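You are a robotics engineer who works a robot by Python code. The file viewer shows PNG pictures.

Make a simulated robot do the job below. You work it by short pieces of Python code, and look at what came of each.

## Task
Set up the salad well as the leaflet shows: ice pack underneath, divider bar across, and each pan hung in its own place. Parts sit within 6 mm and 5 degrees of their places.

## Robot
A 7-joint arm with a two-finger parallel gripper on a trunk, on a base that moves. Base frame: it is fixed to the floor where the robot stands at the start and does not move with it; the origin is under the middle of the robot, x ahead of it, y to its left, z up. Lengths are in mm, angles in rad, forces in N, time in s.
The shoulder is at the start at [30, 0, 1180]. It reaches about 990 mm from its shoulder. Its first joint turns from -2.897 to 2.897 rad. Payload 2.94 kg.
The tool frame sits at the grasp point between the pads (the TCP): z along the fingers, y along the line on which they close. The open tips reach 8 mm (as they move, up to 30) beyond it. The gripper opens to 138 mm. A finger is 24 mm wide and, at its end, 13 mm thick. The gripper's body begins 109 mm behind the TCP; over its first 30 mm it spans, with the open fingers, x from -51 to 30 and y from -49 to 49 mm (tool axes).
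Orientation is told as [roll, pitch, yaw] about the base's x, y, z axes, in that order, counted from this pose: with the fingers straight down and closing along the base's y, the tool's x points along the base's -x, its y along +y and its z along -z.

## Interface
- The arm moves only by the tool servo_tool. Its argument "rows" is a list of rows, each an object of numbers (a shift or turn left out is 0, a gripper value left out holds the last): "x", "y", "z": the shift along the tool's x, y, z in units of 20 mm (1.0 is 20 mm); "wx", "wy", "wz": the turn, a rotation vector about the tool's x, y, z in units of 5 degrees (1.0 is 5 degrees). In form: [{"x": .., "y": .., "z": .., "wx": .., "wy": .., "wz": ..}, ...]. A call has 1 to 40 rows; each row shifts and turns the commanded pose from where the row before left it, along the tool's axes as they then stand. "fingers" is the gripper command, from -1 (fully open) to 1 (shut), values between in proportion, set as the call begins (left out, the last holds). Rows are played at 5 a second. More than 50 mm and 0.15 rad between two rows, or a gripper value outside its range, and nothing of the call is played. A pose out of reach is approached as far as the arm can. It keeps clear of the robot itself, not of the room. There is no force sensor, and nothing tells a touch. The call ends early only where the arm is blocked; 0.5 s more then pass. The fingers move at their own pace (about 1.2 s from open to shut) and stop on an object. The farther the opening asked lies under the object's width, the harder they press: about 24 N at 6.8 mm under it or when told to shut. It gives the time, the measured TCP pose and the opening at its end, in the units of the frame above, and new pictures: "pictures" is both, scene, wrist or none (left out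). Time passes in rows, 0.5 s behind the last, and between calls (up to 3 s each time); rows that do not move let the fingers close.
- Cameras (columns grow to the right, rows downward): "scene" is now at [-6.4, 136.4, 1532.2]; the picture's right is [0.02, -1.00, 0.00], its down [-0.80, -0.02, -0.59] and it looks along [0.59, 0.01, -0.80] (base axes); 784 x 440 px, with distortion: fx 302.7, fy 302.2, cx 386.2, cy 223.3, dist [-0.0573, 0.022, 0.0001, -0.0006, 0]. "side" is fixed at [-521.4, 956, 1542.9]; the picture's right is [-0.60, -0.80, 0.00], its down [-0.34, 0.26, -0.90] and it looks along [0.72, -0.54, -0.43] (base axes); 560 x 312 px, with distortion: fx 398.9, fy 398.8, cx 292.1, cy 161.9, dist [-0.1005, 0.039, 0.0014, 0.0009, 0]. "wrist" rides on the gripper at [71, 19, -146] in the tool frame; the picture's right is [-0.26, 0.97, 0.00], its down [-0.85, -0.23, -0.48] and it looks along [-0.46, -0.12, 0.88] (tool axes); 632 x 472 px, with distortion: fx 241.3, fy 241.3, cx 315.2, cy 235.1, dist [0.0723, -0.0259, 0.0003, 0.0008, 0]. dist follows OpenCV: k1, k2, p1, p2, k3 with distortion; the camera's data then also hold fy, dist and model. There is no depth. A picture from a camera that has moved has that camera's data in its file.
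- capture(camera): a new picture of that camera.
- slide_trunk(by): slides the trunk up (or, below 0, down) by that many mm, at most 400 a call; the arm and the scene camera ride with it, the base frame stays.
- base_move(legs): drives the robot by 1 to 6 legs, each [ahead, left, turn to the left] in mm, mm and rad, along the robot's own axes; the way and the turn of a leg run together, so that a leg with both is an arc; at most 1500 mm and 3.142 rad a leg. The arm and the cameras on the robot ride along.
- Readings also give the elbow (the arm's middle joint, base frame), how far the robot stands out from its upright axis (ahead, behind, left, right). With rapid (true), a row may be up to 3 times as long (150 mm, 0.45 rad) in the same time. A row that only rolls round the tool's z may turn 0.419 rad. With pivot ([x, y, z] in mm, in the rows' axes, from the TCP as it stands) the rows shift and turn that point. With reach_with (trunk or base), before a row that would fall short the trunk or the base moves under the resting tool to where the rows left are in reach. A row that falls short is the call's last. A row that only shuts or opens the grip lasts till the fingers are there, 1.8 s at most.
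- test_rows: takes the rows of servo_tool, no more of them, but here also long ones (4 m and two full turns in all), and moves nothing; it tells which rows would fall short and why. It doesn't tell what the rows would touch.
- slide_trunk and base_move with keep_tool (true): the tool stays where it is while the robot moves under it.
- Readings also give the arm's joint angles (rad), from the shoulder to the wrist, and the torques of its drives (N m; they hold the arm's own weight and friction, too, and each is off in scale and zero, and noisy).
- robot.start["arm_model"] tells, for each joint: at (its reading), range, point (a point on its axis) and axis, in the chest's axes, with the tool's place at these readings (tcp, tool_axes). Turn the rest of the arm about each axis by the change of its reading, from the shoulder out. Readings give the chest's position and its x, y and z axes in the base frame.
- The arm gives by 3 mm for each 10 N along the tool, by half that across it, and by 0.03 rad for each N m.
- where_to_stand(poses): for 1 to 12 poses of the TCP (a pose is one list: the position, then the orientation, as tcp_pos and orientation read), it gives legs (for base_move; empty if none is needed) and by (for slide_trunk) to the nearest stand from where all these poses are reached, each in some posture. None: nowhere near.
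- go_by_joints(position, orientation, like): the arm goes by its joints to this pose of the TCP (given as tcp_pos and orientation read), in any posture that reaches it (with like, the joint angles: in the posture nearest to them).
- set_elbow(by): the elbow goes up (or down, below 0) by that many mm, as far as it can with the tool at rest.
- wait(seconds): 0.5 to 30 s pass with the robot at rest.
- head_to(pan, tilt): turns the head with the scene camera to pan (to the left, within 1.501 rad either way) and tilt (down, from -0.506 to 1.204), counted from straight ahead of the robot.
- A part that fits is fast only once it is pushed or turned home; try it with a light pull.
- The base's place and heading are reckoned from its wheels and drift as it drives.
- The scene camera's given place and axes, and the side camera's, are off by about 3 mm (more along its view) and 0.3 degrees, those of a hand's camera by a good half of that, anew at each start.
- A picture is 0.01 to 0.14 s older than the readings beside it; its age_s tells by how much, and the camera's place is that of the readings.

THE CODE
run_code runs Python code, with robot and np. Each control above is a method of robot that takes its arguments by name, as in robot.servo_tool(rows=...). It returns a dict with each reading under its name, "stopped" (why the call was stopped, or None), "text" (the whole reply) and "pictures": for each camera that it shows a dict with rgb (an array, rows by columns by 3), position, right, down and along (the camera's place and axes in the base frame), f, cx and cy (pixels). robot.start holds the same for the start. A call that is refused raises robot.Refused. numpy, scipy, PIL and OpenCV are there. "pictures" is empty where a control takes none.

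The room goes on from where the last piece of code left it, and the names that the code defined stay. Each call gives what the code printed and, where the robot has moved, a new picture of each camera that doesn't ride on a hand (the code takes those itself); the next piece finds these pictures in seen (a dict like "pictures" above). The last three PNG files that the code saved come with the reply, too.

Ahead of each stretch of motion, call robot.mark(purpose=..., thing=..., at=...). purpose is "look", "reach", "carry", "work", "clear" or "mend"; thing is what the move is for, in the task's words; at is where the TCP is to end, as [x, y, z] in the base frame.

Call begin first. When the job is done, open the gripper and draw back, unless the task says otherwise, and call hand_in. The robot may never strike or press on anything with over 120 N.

Request:
begin()

```text
The code runs in /workdir/runs/start0.
time_s: 0.0
tcp_pos: [353.5, -20.4, 1196.7]
orientation: [0.001, -0.001, 0.0]
finger_gap: 138.0
joint angles: [-0.6, -0.187, -0.583, 2.023, -0.106, 1.276, 0.058]
joint torques: [-0.07, -4.24, 0.72, -7.8, -0.05, 0.08, -0.08]
elbow: [7.4, -37.3, 1539.1]
trunk travel left (down, up): [-400.0, 54.0]
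robot x, y, heading: [-0.1, -1.0, -0.001]
stands out: [404.0, 283.0, 283.0, 283.0]
chest position: [0.2, 0.1, 1179.8]
chest axes: [[1.0, 0.0, 0.0], [0.0, 1.0, 0.0], [0.0, 0.0, 1.0]]
head pan, tilt: [0.019, 0.935]
at 0 s; pictures: scene, side
```

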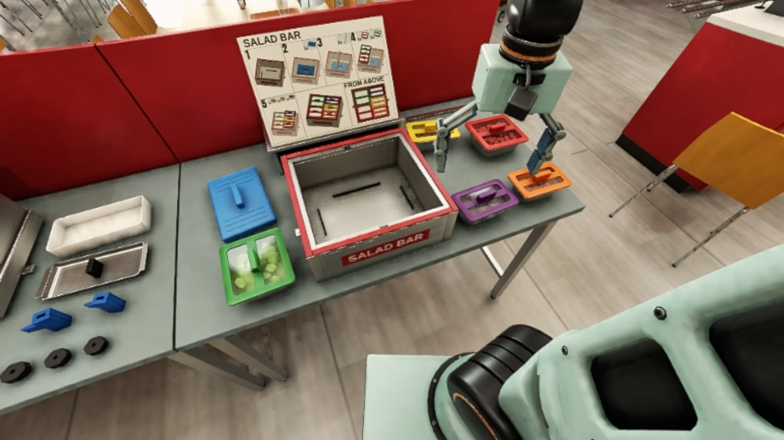

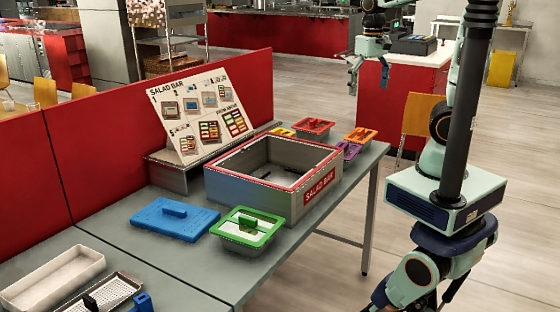

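```python
from PIL import Image
import cv2, json
print(robot.start.keys())
print(robot.start['text'])
print(robot.start['arm_model'])
S=robot.start['pictures']
for k,v in S.items():
    print(k,{a:(b if a!='rgb' else b.shape) for a,b in v.items()})
def crop(p,box,s,name):
    im=Image.fromarray(p['rgb'] if isinstance(p,dict) else p).crop(box)
    im=im.resize((int(im.width*s),int(im.height*s)),Image.LANCZOS); im.save(name)
crop(S['scene'],(225,5,415,165),6,'a.png')
crop(S['scene'],(195,95,595,315),3.5,'b.png')
crop(S['side'],(120,50,400,270),4.5,'c.png')
```

```text
dict_keys(['stopped', 'text', 'time_s', 'tcp_pos', 'orientation', 'finger_gap', 'joint angles', 'joint torques', 'elbow', 'trunk travel left (down, up)', 'robot x, y, heading', 'stands out', 'chest position', 'chest axes', 'head pan, tilt', 'pictures', 'arm_model'])
time_s: 0.0
tcp_pos: [353.5, -20.4, 1196.7]
orientation: [0.001, -0.001, 0.0]
finger_gap: 138.0
joint angles: [-0.6, -0.187, -0.583, 2.023, -0.106, 1.276, 0.058]
joint torques: [-0.07, -4.24, 0.72, -7.8, -0.05, 0.08, -0.08]
elbow: [7.4, -37.3, 1539.1]
trunk travel left (down, up): [-400.0, 54.0]
robot x, y, heading: [-0.1, -1.0, -0.001]
stands out: [404.0, 283.0, 283.0, 283.0]
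chest position: [0.2, 0.1, 1179.8]
chest axes: [[1.0, 0.0, 0.0], [0.0, 1.0, 0.0], [0.0, 0.0, 1.0]]
head pan, tilt: [0.019, 0.935]
{'at': [-0.60127, -0.18623, -0.58329, 2.02266, -0.10681, 1.27671, 0.0569], 'range': [[-2.86234, 2.86234], [-1.46608, 2.05949], [-2.56563, 2.56563], [0.03491, 2.56563], [-2.86234, 2.86234], [-2.00713, 2.00713], [-3.00197, 3.00197]], 'point': [[30.0, 0.0, -140.0], [30.0, 0.0, 0.0], [13.5, -11.3, 106.1], [8.8, -37.4, 359.1], [125.9, -34.3, 359.1], [353.3, -21.4, 290.1], [353.3, -21.4, 220.1]], 'axis': [[0.0, 0.0, -1.0], [-0.5656, 0.8247, 0.0], [-0.1527, -0.1047, 0.9827], [-0.0257, 0.9945, 0.102], [0.9554, 0.0544, -0.2901], [-0.0569, 0.9984, 0.0], [-0.0002, 0.0, -1.0]], 'slides': [False, False, False, False, False, False, False], 'tcp': [353.3, -21.4, 18.1], 'tool_axes': [[-1.0, 0.0001, 0.0002], [0.0001, 1.0, 0.0], [-0.0002, 0.0, -1.0]]}
scene {'position': array([  -6.4,  136.4, 1532.2]), 'right': array([ 0.0194, -0.9998,  0.    ]), 'down': array([-0.8042, -0.0156, -0.5941]), 'along': array([ 0.594 ,  0.0115, -0.8044]), 'f': 302.7, 'cx': 386.2, 'cy': 223.3, 'fy': 302.2, 'dist': array([-0.0573,  0.022 ,  0.0001, -0.0006,  0.    ]), 'model': 'radial', 'age_s': 0.094, 'rgb': (440, 784, 3)}
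wrist {'position': array([ 282.9,   -2.6, 1343.4]), 'right': array([ 2.624e-01,  9.650e-01, -6.000e-04]), 'down': array([ 0.8477, -0.2302,  0.4778]), 'along': array([ 0.4609, -0.1258, -0.8785]), 'f': 241.3, 'cx': 315.2, 'cy': 235.1, 'fy': 241.3, 'dist': array([ 0.0723, -0.0259,  0.0003,  0.0008,  0.    ]), 'model': 'radial', 'age_s': 0.09, 'rgb': (472, 632, 3)}
side {'position': array([-521.4,  956. , 1542.9]), 'right': array([-0.6018, -0.7986,  0.    ]), 'down': array([-0.342 ,  0.2577, -0.9037]), 'along': array([ 0.7217, -0.5438, -0.4282]), 'f': 398.9, 'cx': 292.1, 'cy': 161.9, 'fy': 398.8, 'dist': array([-0.1005,  0.039 ,  0.0014,  0.0009,  0.    ]), 'model': 'radial', 'age_s': 0.078, 'rgb': (312, 560, 3)}
at 0 s; pictures: a.png, b.png, c.png
```

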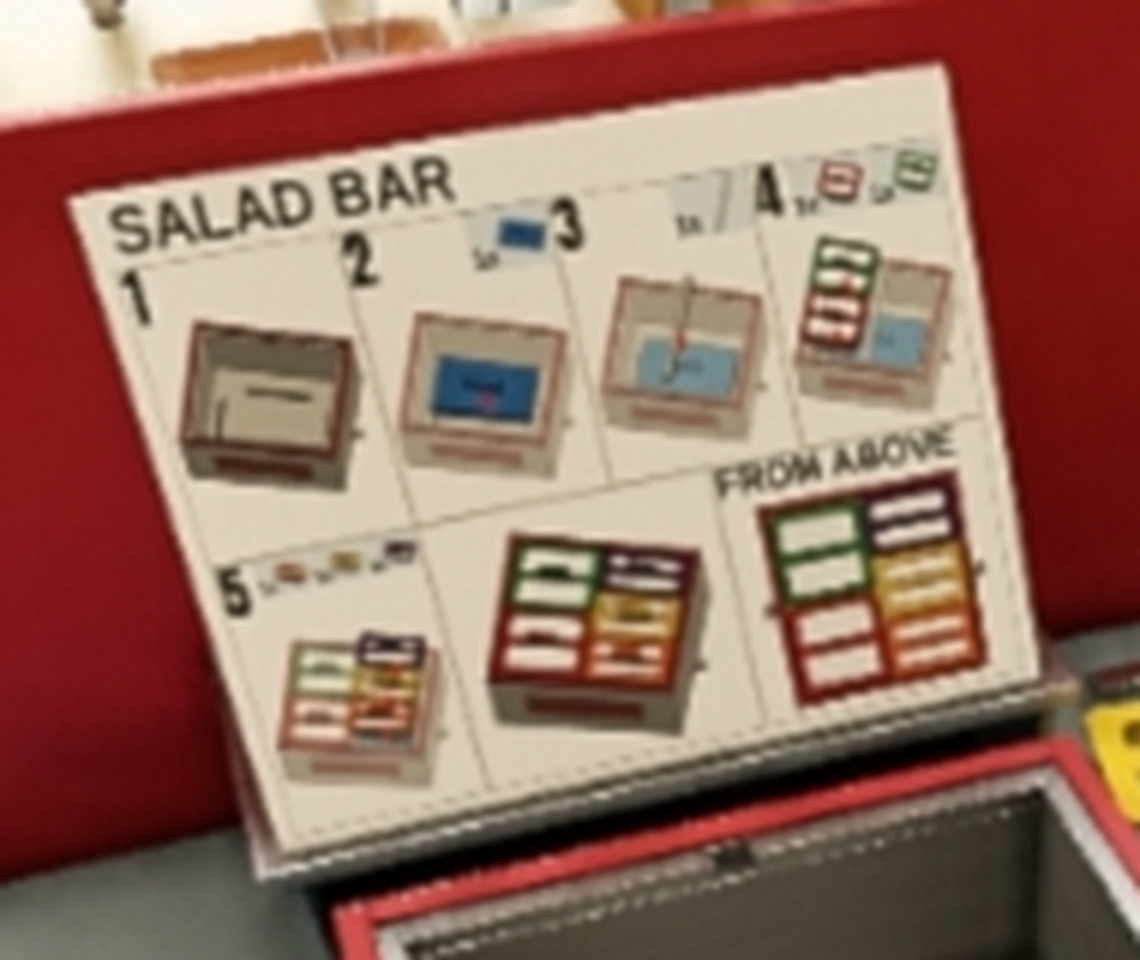

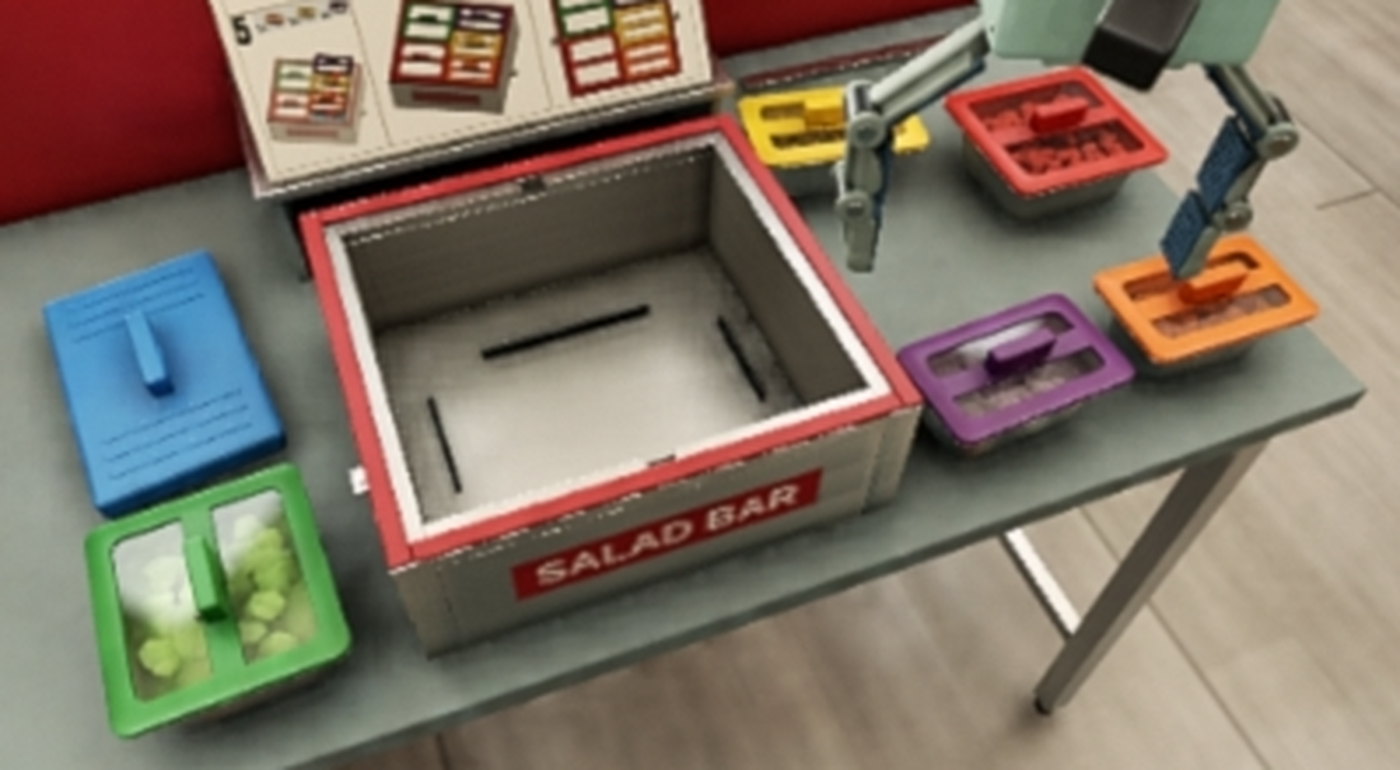

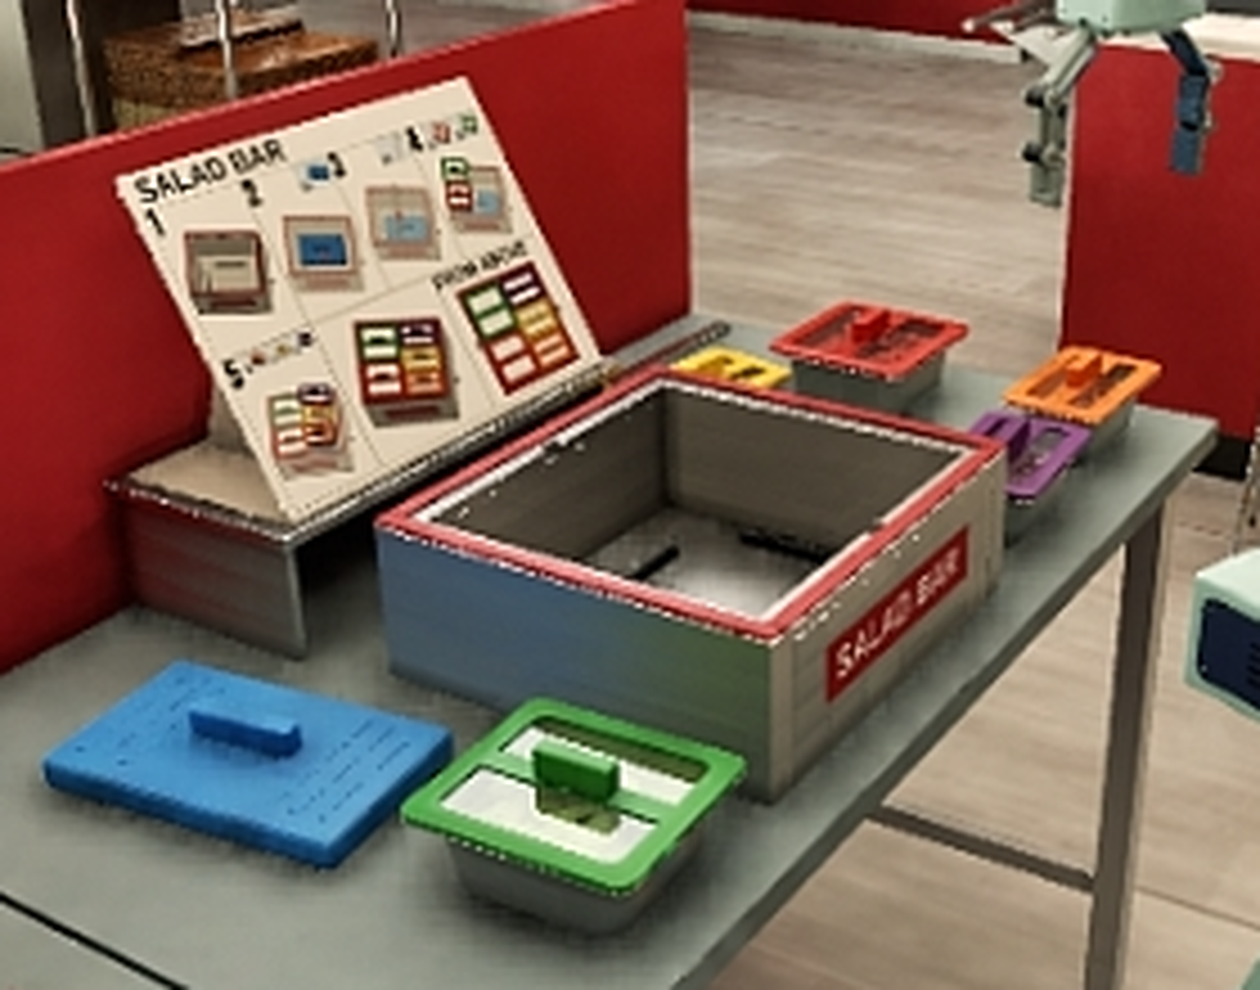

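```python
crop(S['wrist'],(0,0,632,472),2,'a.png')
crop(S['scene'],(385,75,545,185),8,'b.png')
crop(S['side'],(230,100,400,190),8,'c.png')
```

```text
at 0 s; pictures: a.png, b.png, c.png
```

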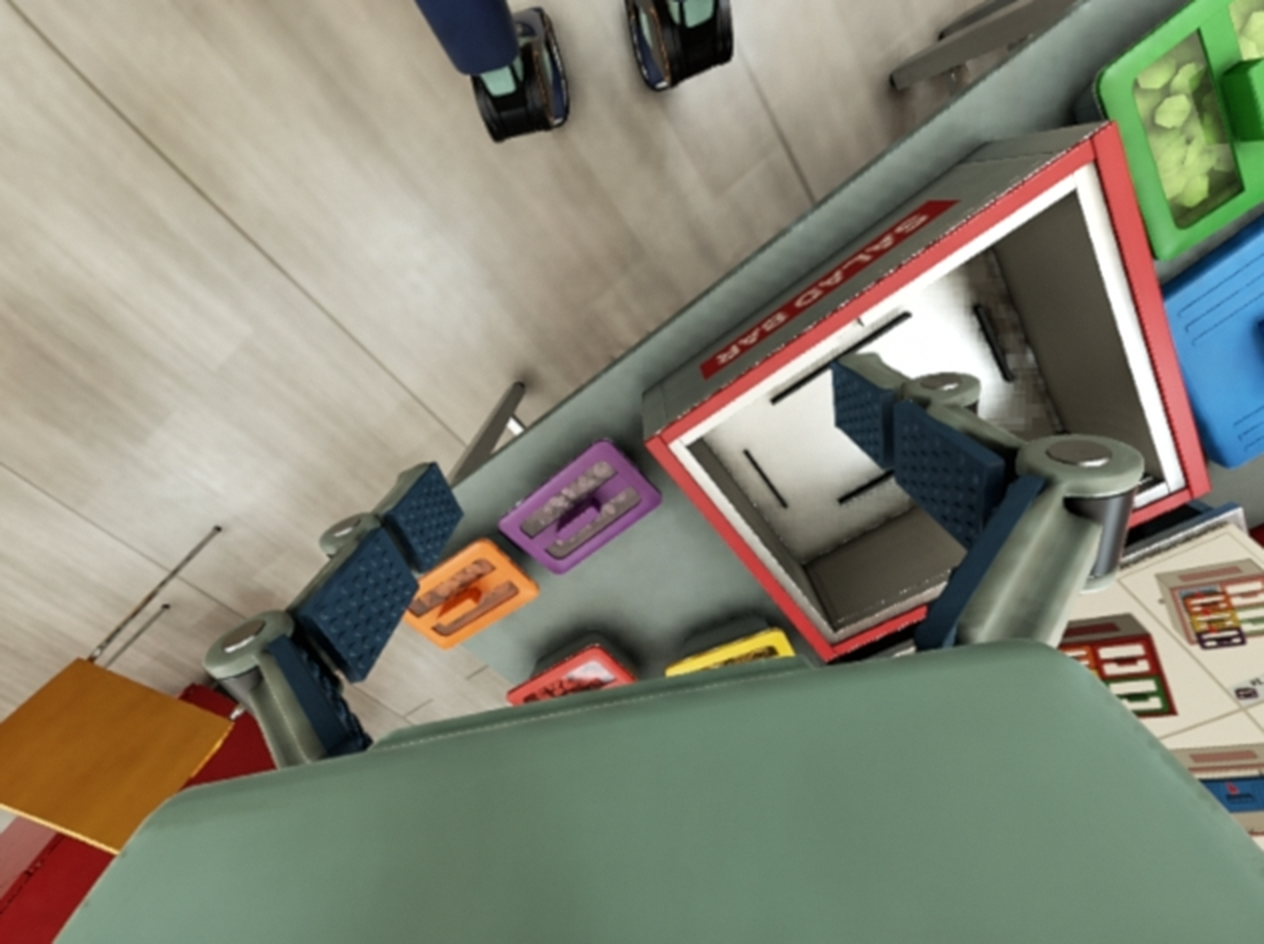

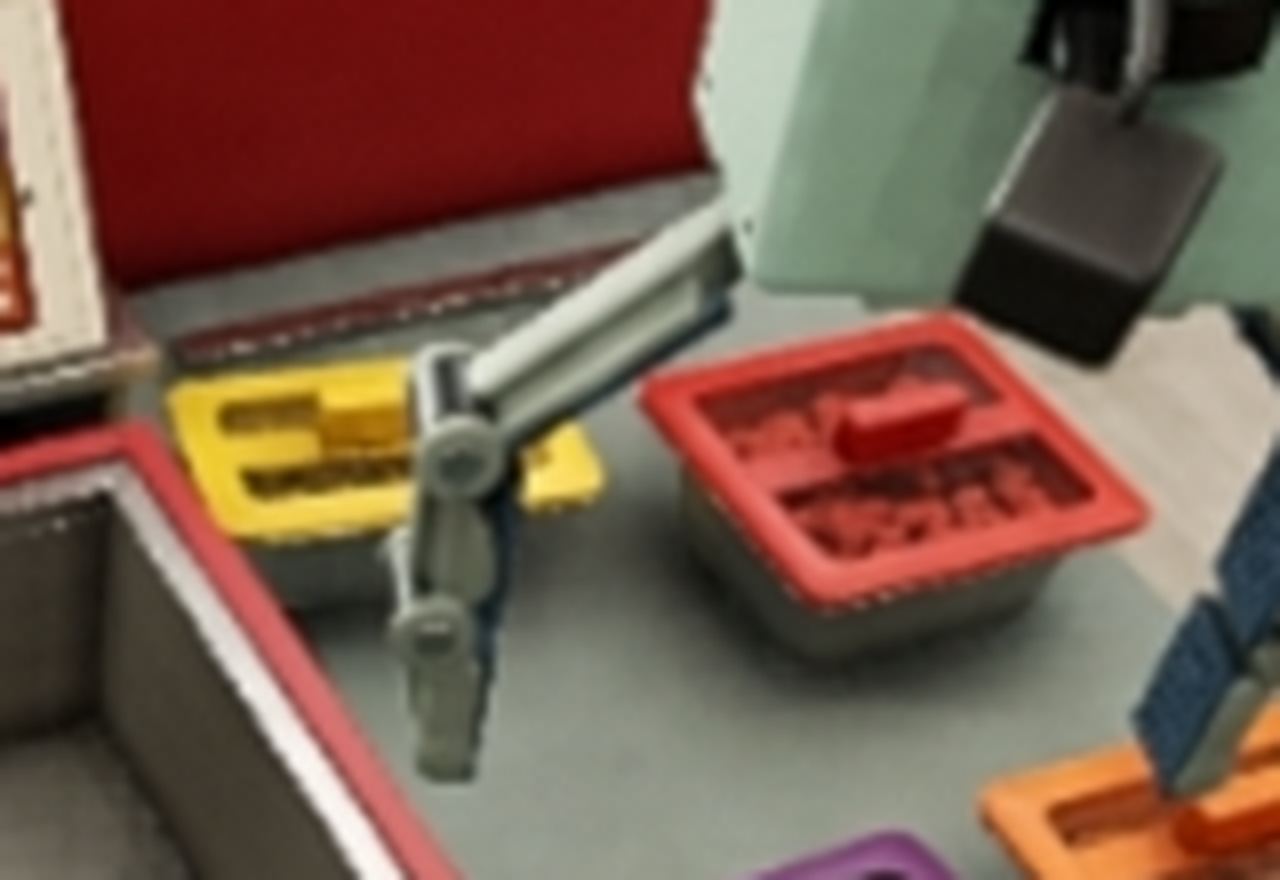

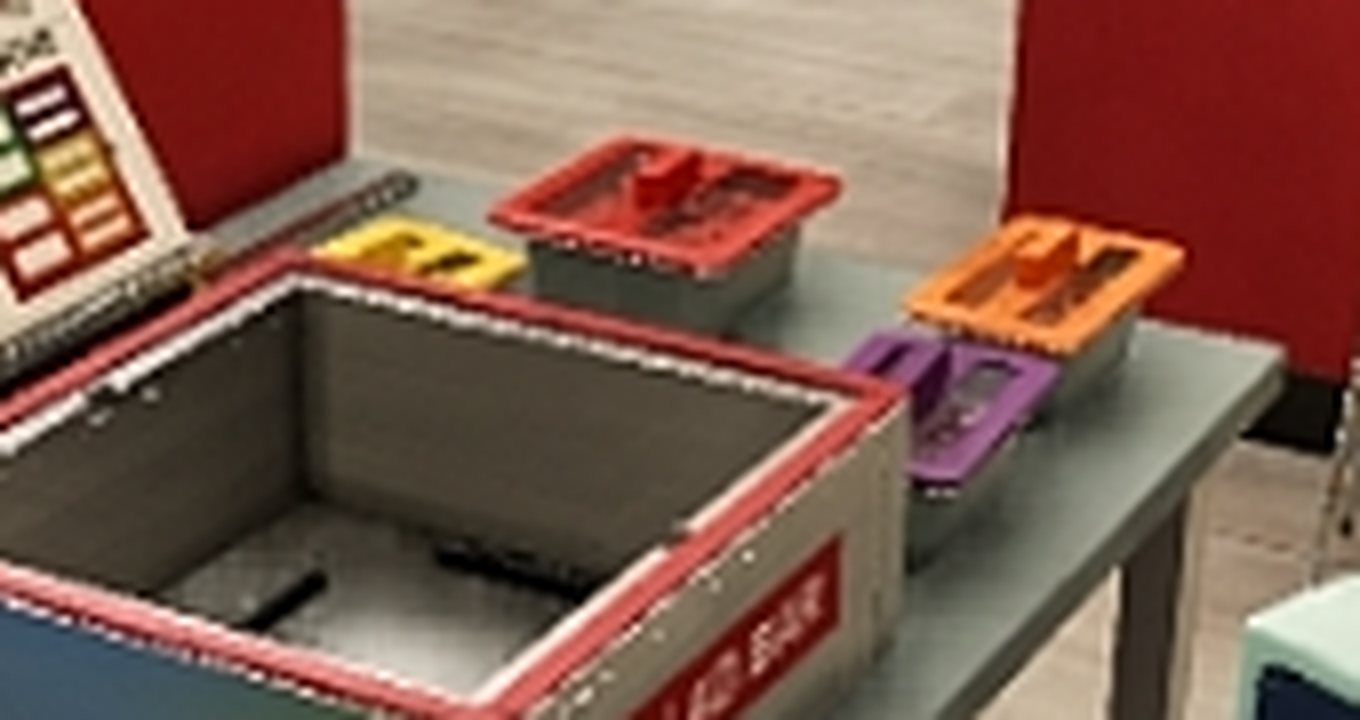

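```python
from scipy.spatial.transform import Rotation as Rot
from scipy.optimize import least_squares
def K(p): return np.array([[p['f'],0,p['cx']],[0,p.get('fy',p['f']),p['cy']],[0,0,1.]])
def Rc(p):
    M=np.array([p['right'],p['down'],p['along']],float)
    U,_,Vt=np.linalg.svd(M); return U@Vt
def ray(p,uv):
    n=cv2.undistortPointsIter(np.array(uv,float).reshape(-1,1,2),K(p),np.array(p['dist'],float),None,None,(cv2.TERM_CRITERIA_COUNT|cv2.TERM_CRITERIA_EPS,50,1e-9)).reshape(-1,2)
    d=np.c_[n,np.ones(len(n))]@Rc(p); d/=np.linalg.norm(d,axis=1)[:,None]
    return d[0] if np.ndim(uv)==1 else d
def proj(p,X):
    X=np.array(X,float); sh=X.shape
    c=(X.reshape(-1,3)-p['position'])@Rc(p).T
    x=c[:,0]/c[:,2]; y=c[:,1]/c[:,2]; k1,k2,p1,p2,k3=p['dist']
    r2=x*x+y*y; g=1+k1*r2+k2*r2*r2+k3*r2**3
    xd=x*g+2*p1*x*y+p2*(r2+2*x*x); yd=y*g+p1*(r2+2*y*y)+2*p2*x*y
    uv=np.c_[p['f']*xd+p['cx'],p.get('fy',p['f'])*yd+p['cy']]
    uv[(c[:,2]<=0)|(r2>4.5)]=-1e4
    return uv.reshape(sh[:-1]+(2,))
def onz(p,uv,z):
    d=ray(p,uv); t=(z-p['position'][2])/d[...,2]
    return p['position']+d*t[...,None] if d.ndim>1 else p['position']+d*t
def tri(obs):
    A=np.zeros((3,3)); b=np.zeros(3)
    for p,uv in obs:
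        d=ray(p,uv); M=np.eye(3)-np.outer(d,d); A+=M; b+=M@p['position']
    X=np.linalg.solve(A,b)
    return X.round(1),[ (proj(p,X)-uv).round(1).tolist() for p,uv in obs]
sc,sd,wr=S['scene'],S['side'],S['wrist']
def f(box,s): return lambda x,y:np.array([box[0]+(x+.5)/s-.5,box[1]+(y+.5)/s-.5])
B=f((195,95),3.5); C=f((120,50),4.5); W=f((0,0),2)
print('FL',tri([(sc,B(390,567)),(sd,C(773,637)),(wr,W(1113,122))]))
print('FR',tri([(sc,B(922,402)),(sd,C(1004,441)),(wr,W(645,441))]))
print('BR',tri([(sc,B(732,115)),(sd,C(663,366)),(wr,W(828,660))]))
print('BL',tri([(sc,B(299,214)),(sd,C(375,521)),(wr,W(1210,490))]))
print('FLbot',tri([(sc,B(429,656)),(sd,C(773,803))]))
print('tablecorner',tri([(sc,B(1365,390)),(sd,C(1216,421))]))
print('ice',tri([(sc,B(44,305)),(sd,C(42,765))]),tri([(sc,B(208,250)),(sd,C(180,660))]),tri([(sc,B(284,432)),(sd,C(452,728))]),tri([(sc,B(100,503)),(sd,C(330,850))]))
print('green',tri([(sc,B(83,533)),(sd,C(402,808))]),tri([(sc,B(296,462)),(sd,C(541,695))]),tri([(sc,B(352,645)),(sd,C(748,760))]),tri([(sc,B(118,740)),(sd,C(626,888))]))
print('leaflet',tri([(sc,np.array([225+68/6,5+197/6])),(sd,C(116,179))]),tri([(sc,np.array([225+943/6,5+65/6])),(sd,C(465,77))]),tri([(sc,np.array([225+1040/6,5+678/6])),(sd,C(600,360))]),tri([(sc,np.array([225+280/6,5+850/6])),(sd,C(283,523))]))
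```

```text
FL (array([328.4, 319. , 940.9]), [[1.7, 1.9], [-0.2, -0.0], [4.2, 1.4]])
FR (array([471.1, -36. , 944. ]), [[0.7, 1.1], [0.7, 0.1], [2.5, 2.0]])
BR (array([798. ,  96.1, 945. ]), [[0.1, 1.7], [-0.3, -0.5], [0.3, 1.2]])
BL (array([660.7, 455.9, 940.8]), [[1.1, 2.5], [-0.3, -0.3], [3.3, 2.5]])
FLbot (array([330.3, 321. , 807.5]), [[0.6, 1.3], [-1.0, -0.7]])
tablecorner (array([ 610.3, -486.5,  804.4]), [[0.3, 0.4], [-0.3, -0.1]])
ice (array([668.5, 735. , 824.7]), [[0.7, 1.5], [-1.0, -1.3]]) (array([744.4, 599.3, 828.1]), [[0.3, 0.7], [-0.4, -0.5]]) (array([524.2, 471. , 827.9]), [[0.3, 0.7], [-0.4, -0.5]]) (array([449.8, 605.9, 822.3]), [[0.8, 1.7], [-1.2, -1.2]])
green (array([389.9, 575. , 876.1]), [[0.6, 1.3], [-0.9, -0.9]]) (array([458.1, 431.3, 875.4]), [[0.5, 1.2], [-0.7, -0.7]]) (array([307.5, 359. , 871. ]), [[0.7, 1.4], [-1.0, -0.7]]) (array([236.7, 501. , 871.2]), [[0.4, 0.9], [-0.6, -0.5]])
leaflet (array([ 859.7,  556.8, 1189. ]), [[0.4, 1.0], [-0.3, -0.7]]) (array([1017.8,  167.8, 1188.6]), [[0.1, 0.6], [-0.1, -0.4]]) (array([882.4, 112.4, 927.5]), [[0.1, 0.2], [-0.1, -0.1]]) (array([727.8, 504.8, 927. ]), [[0.1, 0.3], [-0.2, -0.2]])
at 0 s; pictures: none, as the robot has not moved
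```

```python
th=np.radians(21.5)
WF=dict(o=np.array([564.5,208.8]),th=th)
def w2b(P,F=None):
    F=F or WF; P=np.array(P,float); t=F['th']
    u=np.array([np.sin(t),-np.cos(t)]); v=np.array([np.cos(t),np.sin(t)])
    return np.concatenate([F['o']+P[...,0:1]*u+P[...,1:2]*v,P[...,2:3]],-1)
def b2w(P,F=None):
    F=F or WF; P=np.array(P,float); t=F['th']
    u=np.array([np.sin(t),-np.cos(t)]); v=np.array([np.cos(t),np.sin(t)])
    d=P[...,:2]-F['o']
    return np.stack([d@u,d@v,P[...,2]],-1)
def ortho(p,z,u0,u1,v0,v1,s,name=None,grid=50,F=None):
    us=u0+(np.arange(int((u1-u0)*s))+.5)/s; vs=v1-(np.arange(int((v1-v0)*s))+.5)/s
    U,V=np.meshgrid(us,vs); X=w2b(np.stack([U,V,np.full_like(U,z)],-1),F)
    uv=proj(p,X).astype(np.float32)
    im=cv2.remap(p['rgb'],uv[...,0],uv[...,1],cv2.INTER_CUBIC)
    if grid:
        ov=im.copy()
        for a in range(int(np.ceil(u0/grid))*grid,int(u1)+1,grid):
            x=int((a-u0)*s); cv2.line(ov,(x,0),(x,im.shape[0]),(0,255,255),1)
        for a in range(int(np.ceil(v0/grid))*grid,int(v1)+1,grid):
            y=int((v1-a)*s); cv2.line(ov,(0,y),(im.shape[1],y),(0,255,255),1)
        im=cv2.addWeighted(ov,.35,im,.65,0)
        for a in range(int(np.ceil(u0/grid))*grid,int(u1)+1,grid):
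            cv2.putText(im,str(a),(int((a-u0)*s)+2,12),0,.4,(0,255,255),1)
        for a in range(int(np.ceil(v0/grid))*grid,int(v1)+1,grid):
            cv2.putText(im,str(a),(2,int((v1-a)*s)-2),0,.4,(0,255,255),1)
    if name: Image.fromarray(im).save(name)
    return im
ortho(sc,942,-220,220,-200,200,2.5,'a.png')
ortho(sc,872,150,700,-230,350,2,'b.png')
ortho(sc,812,-550,750,-250,450,1.1,'c.png')
```

```text
at 0 s; pictures: a.png, b.png, c.png
```

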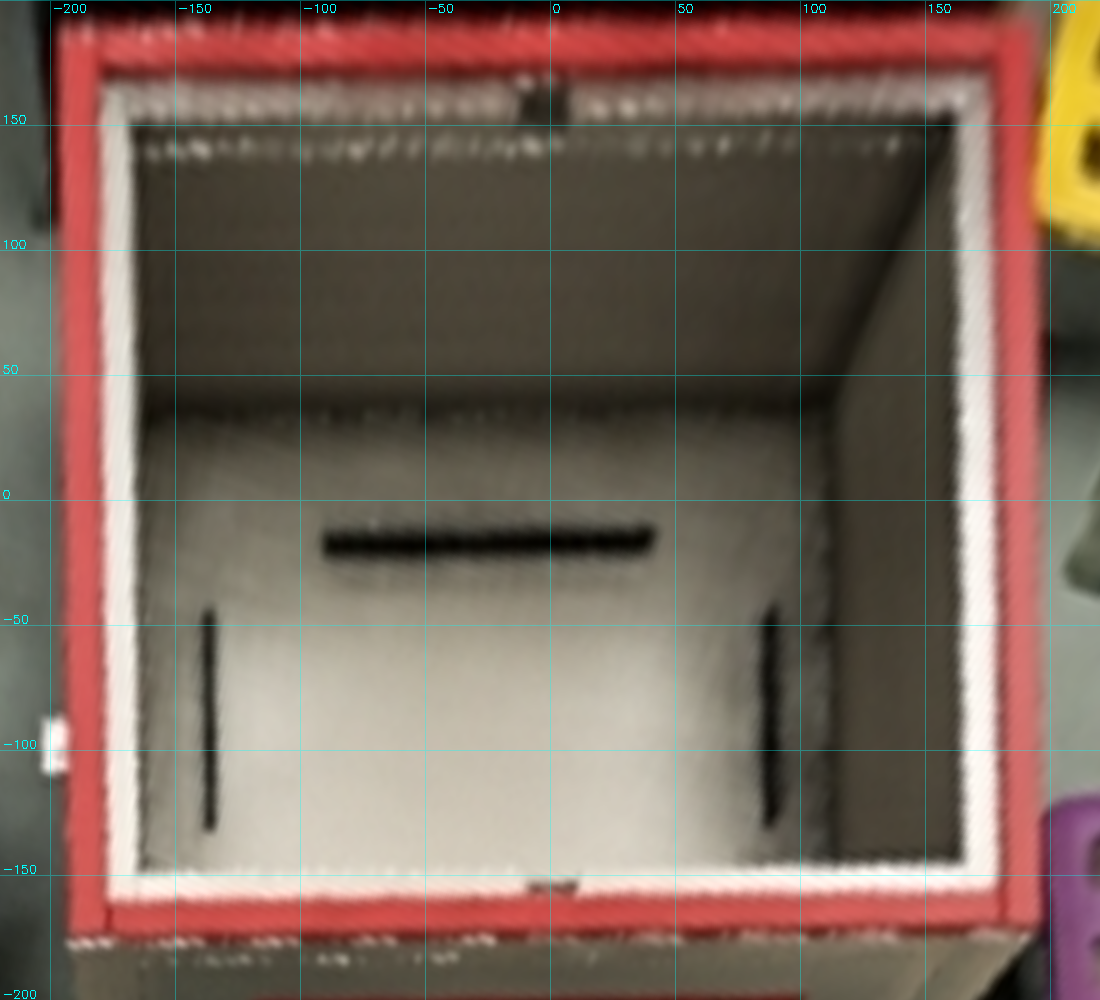

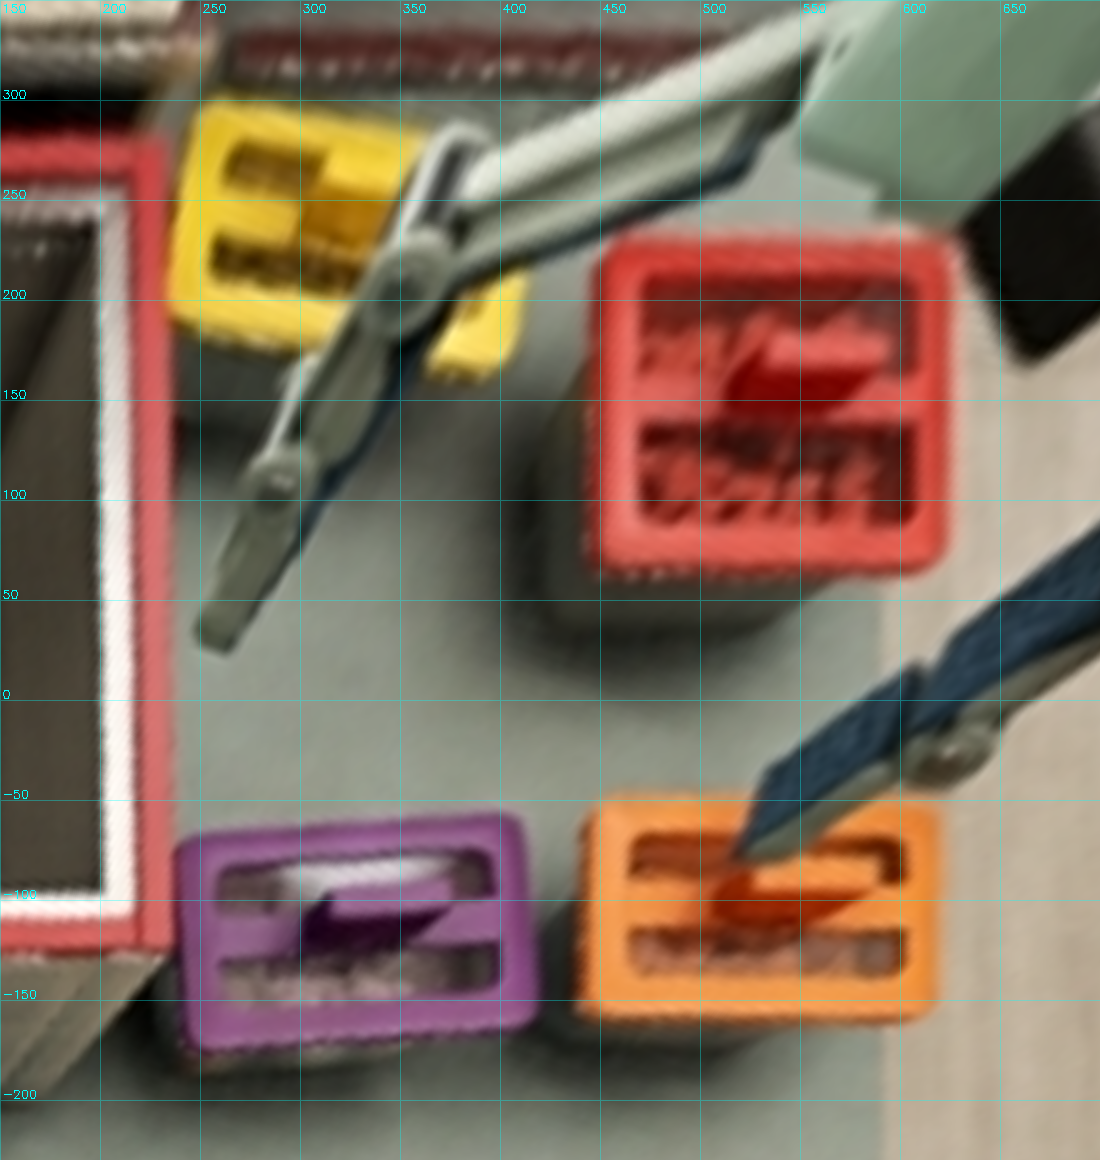

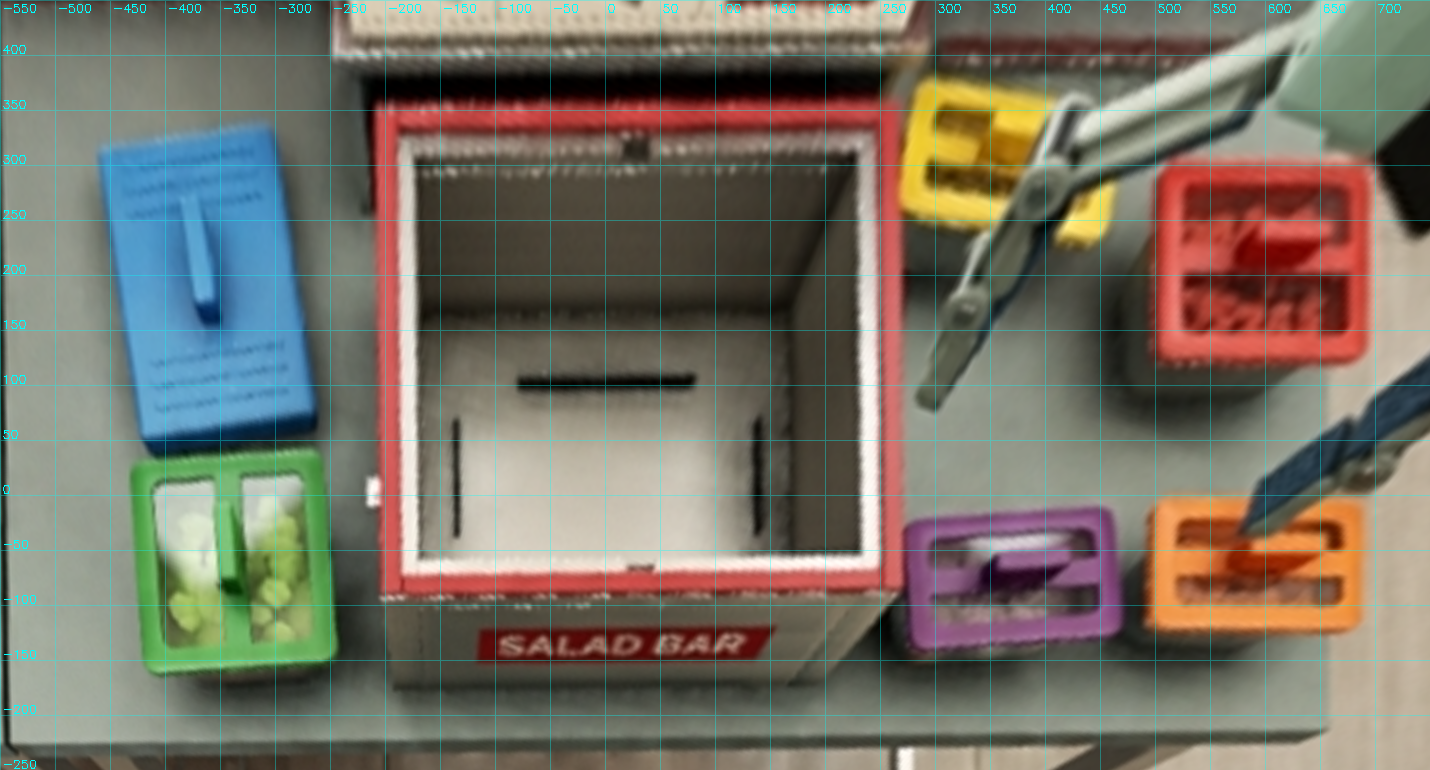

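```python
crop(sd,(330,0,560,312),4,'a.png')
crop(sc,(330,240,784,440),3,'b.png')
print('box corner',tri([(sc,np.array([367,355.])),(sd,np.array([386,179.]))]))
for z in (750,800,850,900,950): print(z,onz(sc,[367,355.],z).round(),onz(sd,[386,179.],z).round(),onz(sd,[453,212.],z).round(),onz(sd,[506,181.],z).round())
WF['th']=np.radians(22)
t=WF['th']
def pose(u,v,z,yaw): return list(w2b([u,v,z]).round(1))+[0,0,yaw]
for nm,ps in dict(ice=[pose(-360,180,845,t+.12)],bar=[pose(465,390,815,t+np.pi/2)],bar2=[pose(465,390,815,t-np.pi/2)],red=[pose(533,150,885,t-np.pi/2)],yel=[pose(322,230,885,t-np.pi/2)],icewell=[pose(-360,180,845,t+.12),pose(0,0,860,t-np.pi/2)]).items():
    r=robot.where_to_stand(poses=ps); print(nm,ps,r['text'])
# rectify leaflet
P=np.array([[859.7,556.8,1189.],[1017.8,167.8,1188.6],[882.4,112.4,927.5],[727.8,504.8,927.]])
a,b=np.meshgrid(np.linspace(0,1,1400),np.linspace(0,1,1000))
X=(P[0]*(1-a[...,None])+P[1]*a[...,None])*(1-b[...,None])+(P[3]*(1-a[...,None])+P[2]*a[...,None])*b[...,None]
uv=proj(sc,X).astype(np.float32); Image.fromarray(cv2.remap(sc['rgb'],uv[...,0],uv[...,1],cv2.INTER_LANCZOS4)).save('c.png')
```

```text
box corner (array([ 101.9,  166.3, 1031.3]), [[1.3, 2.6], [-1.5, -0.6]])
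750 [169. 187. 750.] [ 437. -269.  750.] [ 108. -267.  750.] [ 106. -674.  750.]
800 [158. 184. 800.] [ 377. -192.  800.] [  69. -190.  800.] [  67. -571.  800.]
850 [146. 180. 850.] [ 316. -115.  850.] [  29. -113.  850.] [  27. -468.  850.]
900 [135. 177. 900.] [256. -37. 900.] [-11. -36. 900.] [ -12. -365.  900.]
950 [124. 174. 950.] [195.  40. 950.] [-51.  41. 950.] [ -52. -263.  950.]
ice [[np.float64(596.5), np.float64(610.0), np.float64(845.0), 0, 0, np.float64(0.5039724354387525)]] legs: [[150.0, 225.0, 0.0], [0.0, 0.0, 0.262]]
by: 0.0
bar [[np.float64(1100.3), np.float64(-76.2), np.float64(815.0), 0, 0, np.float64(1.9547687622336491)]] legs: [[1125.0, -600.0, 0.0]]
by: 0.0
bar2 [[np.float64(1100.3), np.float64(-76.2), np.float64(815.0), 0, 0, np.float64(-1.186823891356144)]] legs: [[1125.0, -600.0, 0.0]]
by: 0.0
red [[np.float64(903.2), np.float64(-229.2), np.float64(885.0), 0, 0, np.float64(-1.186823891356144)]] legs: [[300.0, -300.0, 0.0]]
by: 0.0
yel [[np.float64(898.4), np.float64(-3.6), np.float64(885.0), 0, 0, np.float64(-1.186823891356144)]] legs: [[300.0, -150.0, 0.0], [0.0, 0.0, 0.262]]
by: 0.0
icewell [[np.float64(596.5), np.float64(610.0), np.float64(845.0), 0, 0, np.float64(0.5039724354387525)], [np.float64(564.5), np.float64(208.8), np.float64(860.0), 0, 0, np.float64(-1.186823891356144)]] legs: [[150.0, 225.0, 0.0], [0.0, 0.0, 0.262]]
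by: 0.0
at 0 s; pictures: scene, side, a.png, b.png, c.png
```

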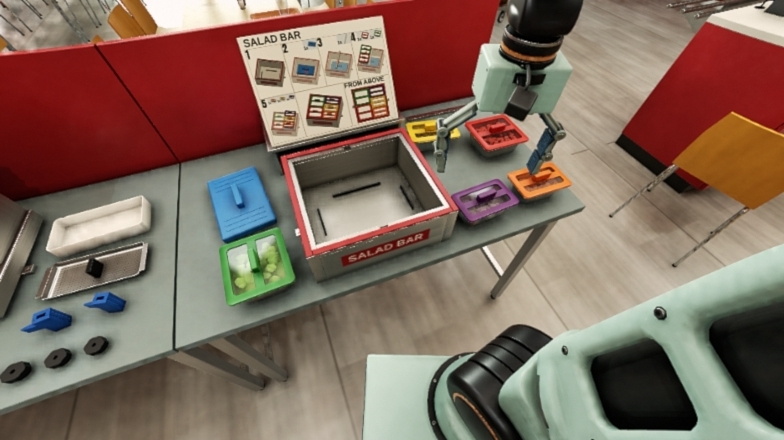

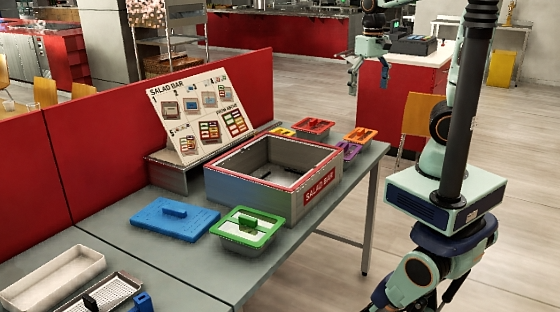

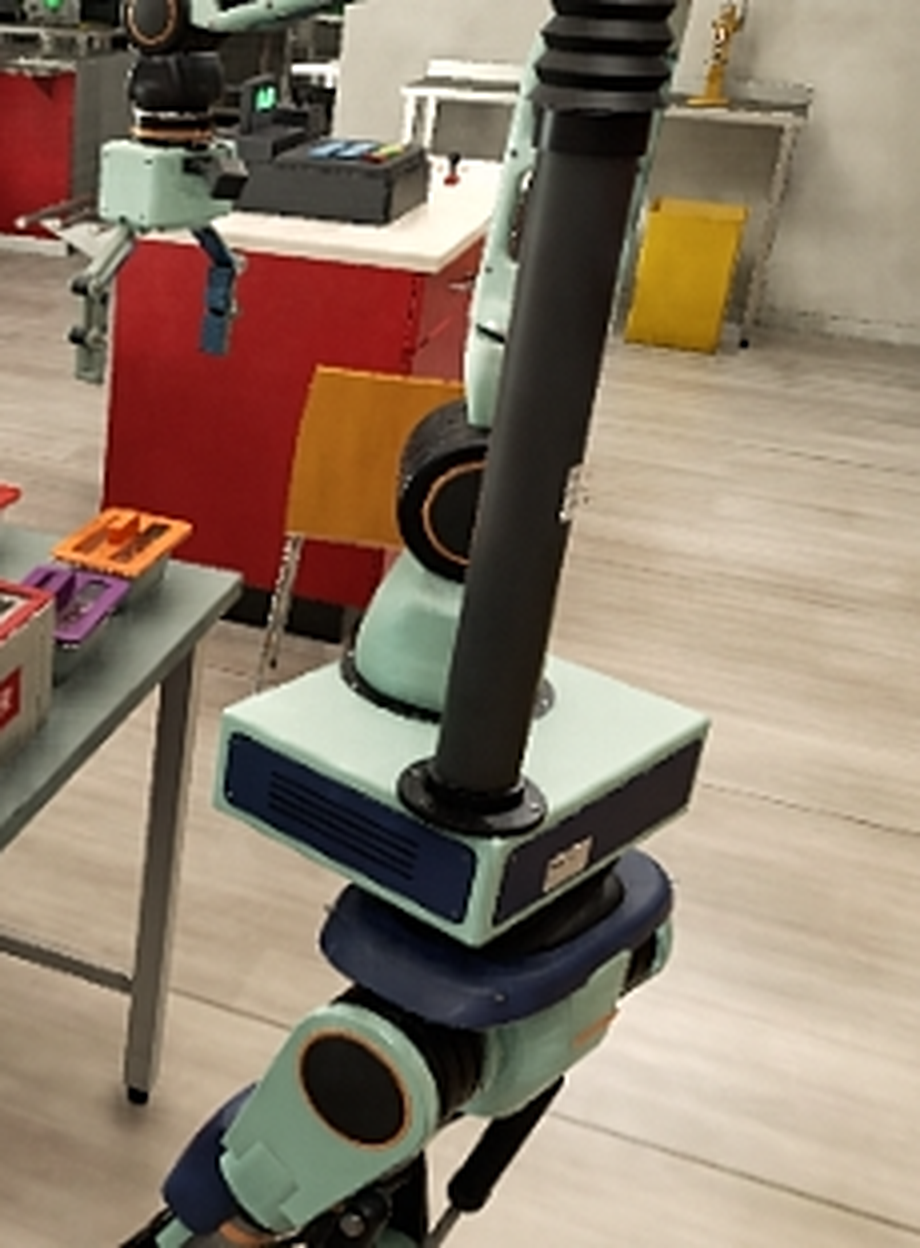

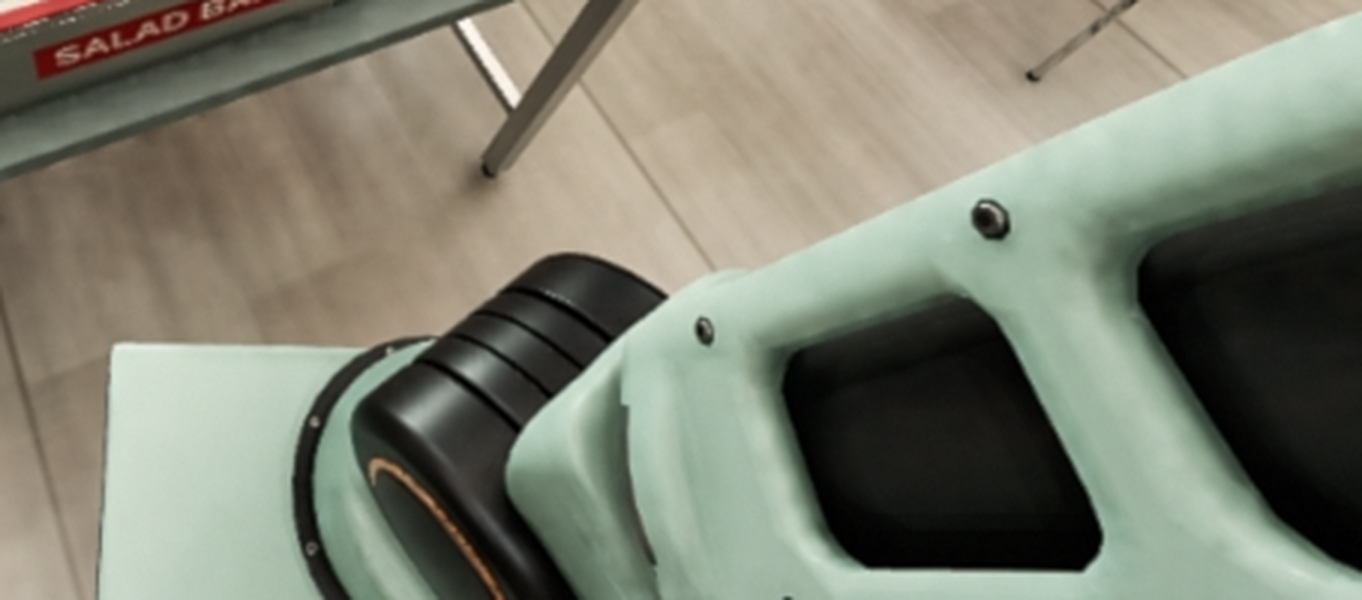

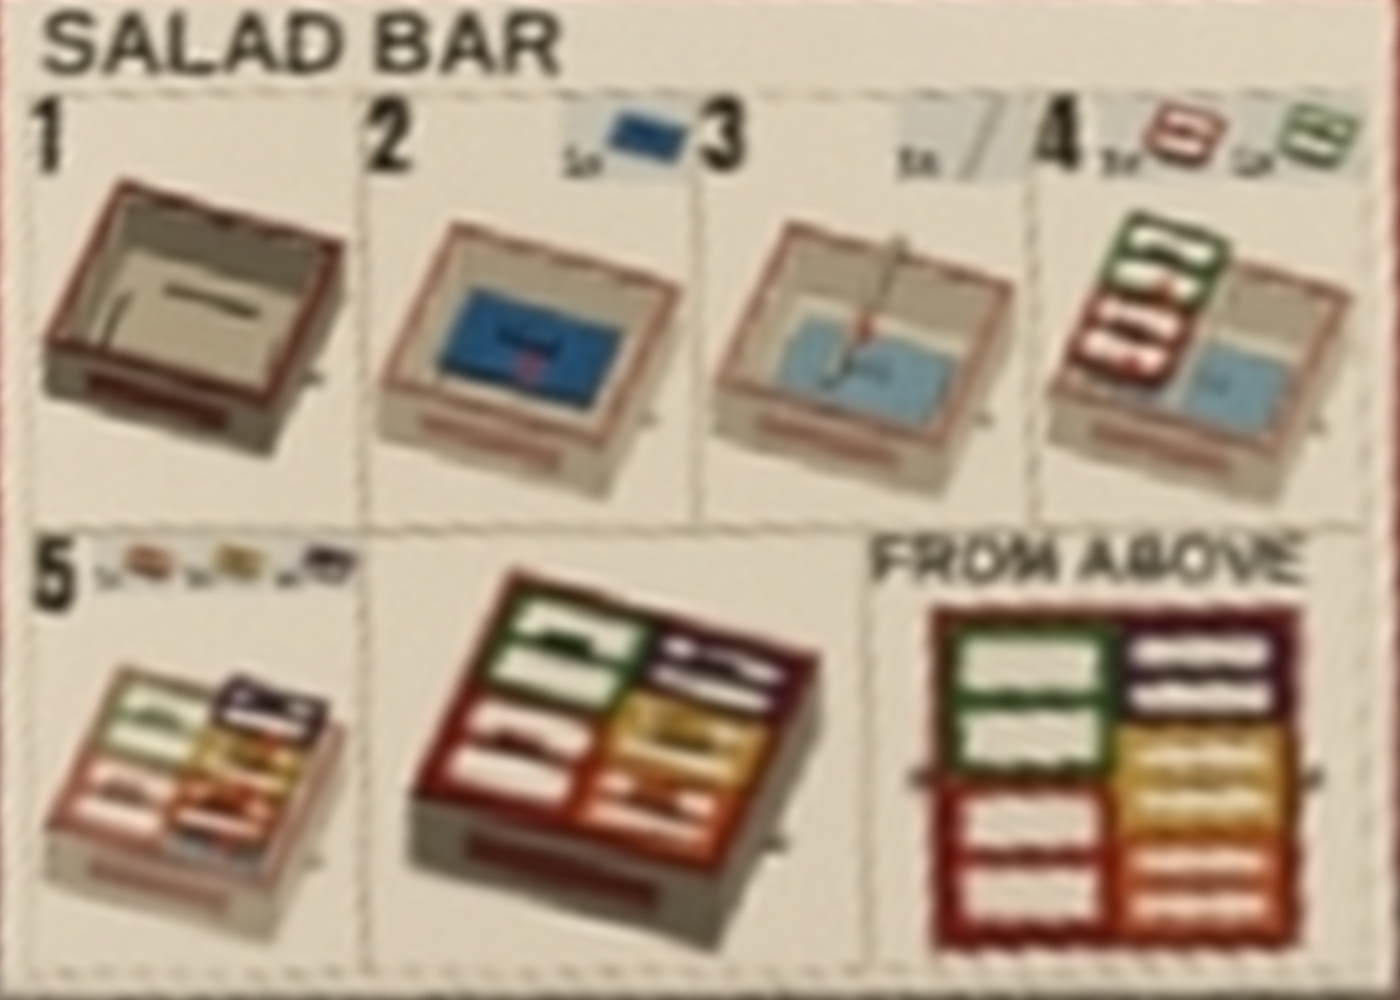

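```python
import re
def standw(r):
    if not r.get('legs'): return r['text']
    x,y,h=0,0,0
    for a,l,tt in r['legs']:
        x+=a*np.cos(h)-l*np.sin(h); y+=a*np.sin(h)+l*np.cos(h); h+=tt
    return b2w([x,y,0]).round()[:2],round(np.degrees(h)),r['by']
for u in (-200,0,250,400,465):
  for v in (250,300,330,360,390):
    ps=[[float(a) for a in pose(u,v,1000,t-np.pi/2)]]
    try:
        r=robot.where_to_stand(poses=ps); print(u,v,standw(r))
    except Exception as e: print(u,v,e)
for px in [(612,215),(675,265),(492,297),(617,140),(680,193),(283,380),(262,388)]:
    print(px,b2w(onz(sc,np.array(px,float),0)).round())
```

```text
-200 250 (array([-170., -378.]), 15, 0.0)
-200 300 (array([-170., -378.]), 15, 0.0)
-200 330 (array([-264.,  792.]), 0, 0.0)
-200 360 (array([-264.,  792.]), 0, 0.0)
-200 390 (array([-264.,  792.]), 0, 0.0)
0 250 (array([  -3., -365.]), 15, -100.0)
0 300 (array([  -3., -365.]), 15, -100.0)
0 330 (array([-264.,  792.]), 0, 0.0)
0 360 (array([-264.,  792.]), 0, 0.0)
0 390 (array([-264.,  792.]), 0, 0.0)
250 250 (array([ 234., -380.]), 15, 0.0)
250 300 (array([ 234., -380.]), 15, 0.0)
250 330 legs: None
by: None
250 360 legs: None
by: None
250 390 legs: None
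by: None
400 250 (array([ 234., -380.]), 15, 0.0)
400 300 (array([ 234., -380.]), 15, 0.0)
400 330 (array([960., 217.]), 0, 0.0)
400 360 (array([960., 217.]), 0, 0.0)
400 390 (array([960., 217.]), 0, 0.0)
465 250 (array([ 234., -380.]), 15, 0.0)
465 300 (array([945., -20.]), 0, 0.0)
465 330 (array([960., 217.]), 0, 0.0)
465 360 (array([960., 217.]), 0, 0.0)
465 390 (array([960., 217.]), 0, 0.0)
(612, 215) [1675.   33.    0.]
(675, 265) [1742. -394.    0.]
(492, 297) [ 613. -163.    0.]
(617, 140) [2333.  621.    0.]
(680, 193) [2296.    9.    0.]
(283, 380) [-509. -170.    0.]
(262, 388) [-605. -171.    0.]
at 0 s; pictures: scene, side
```

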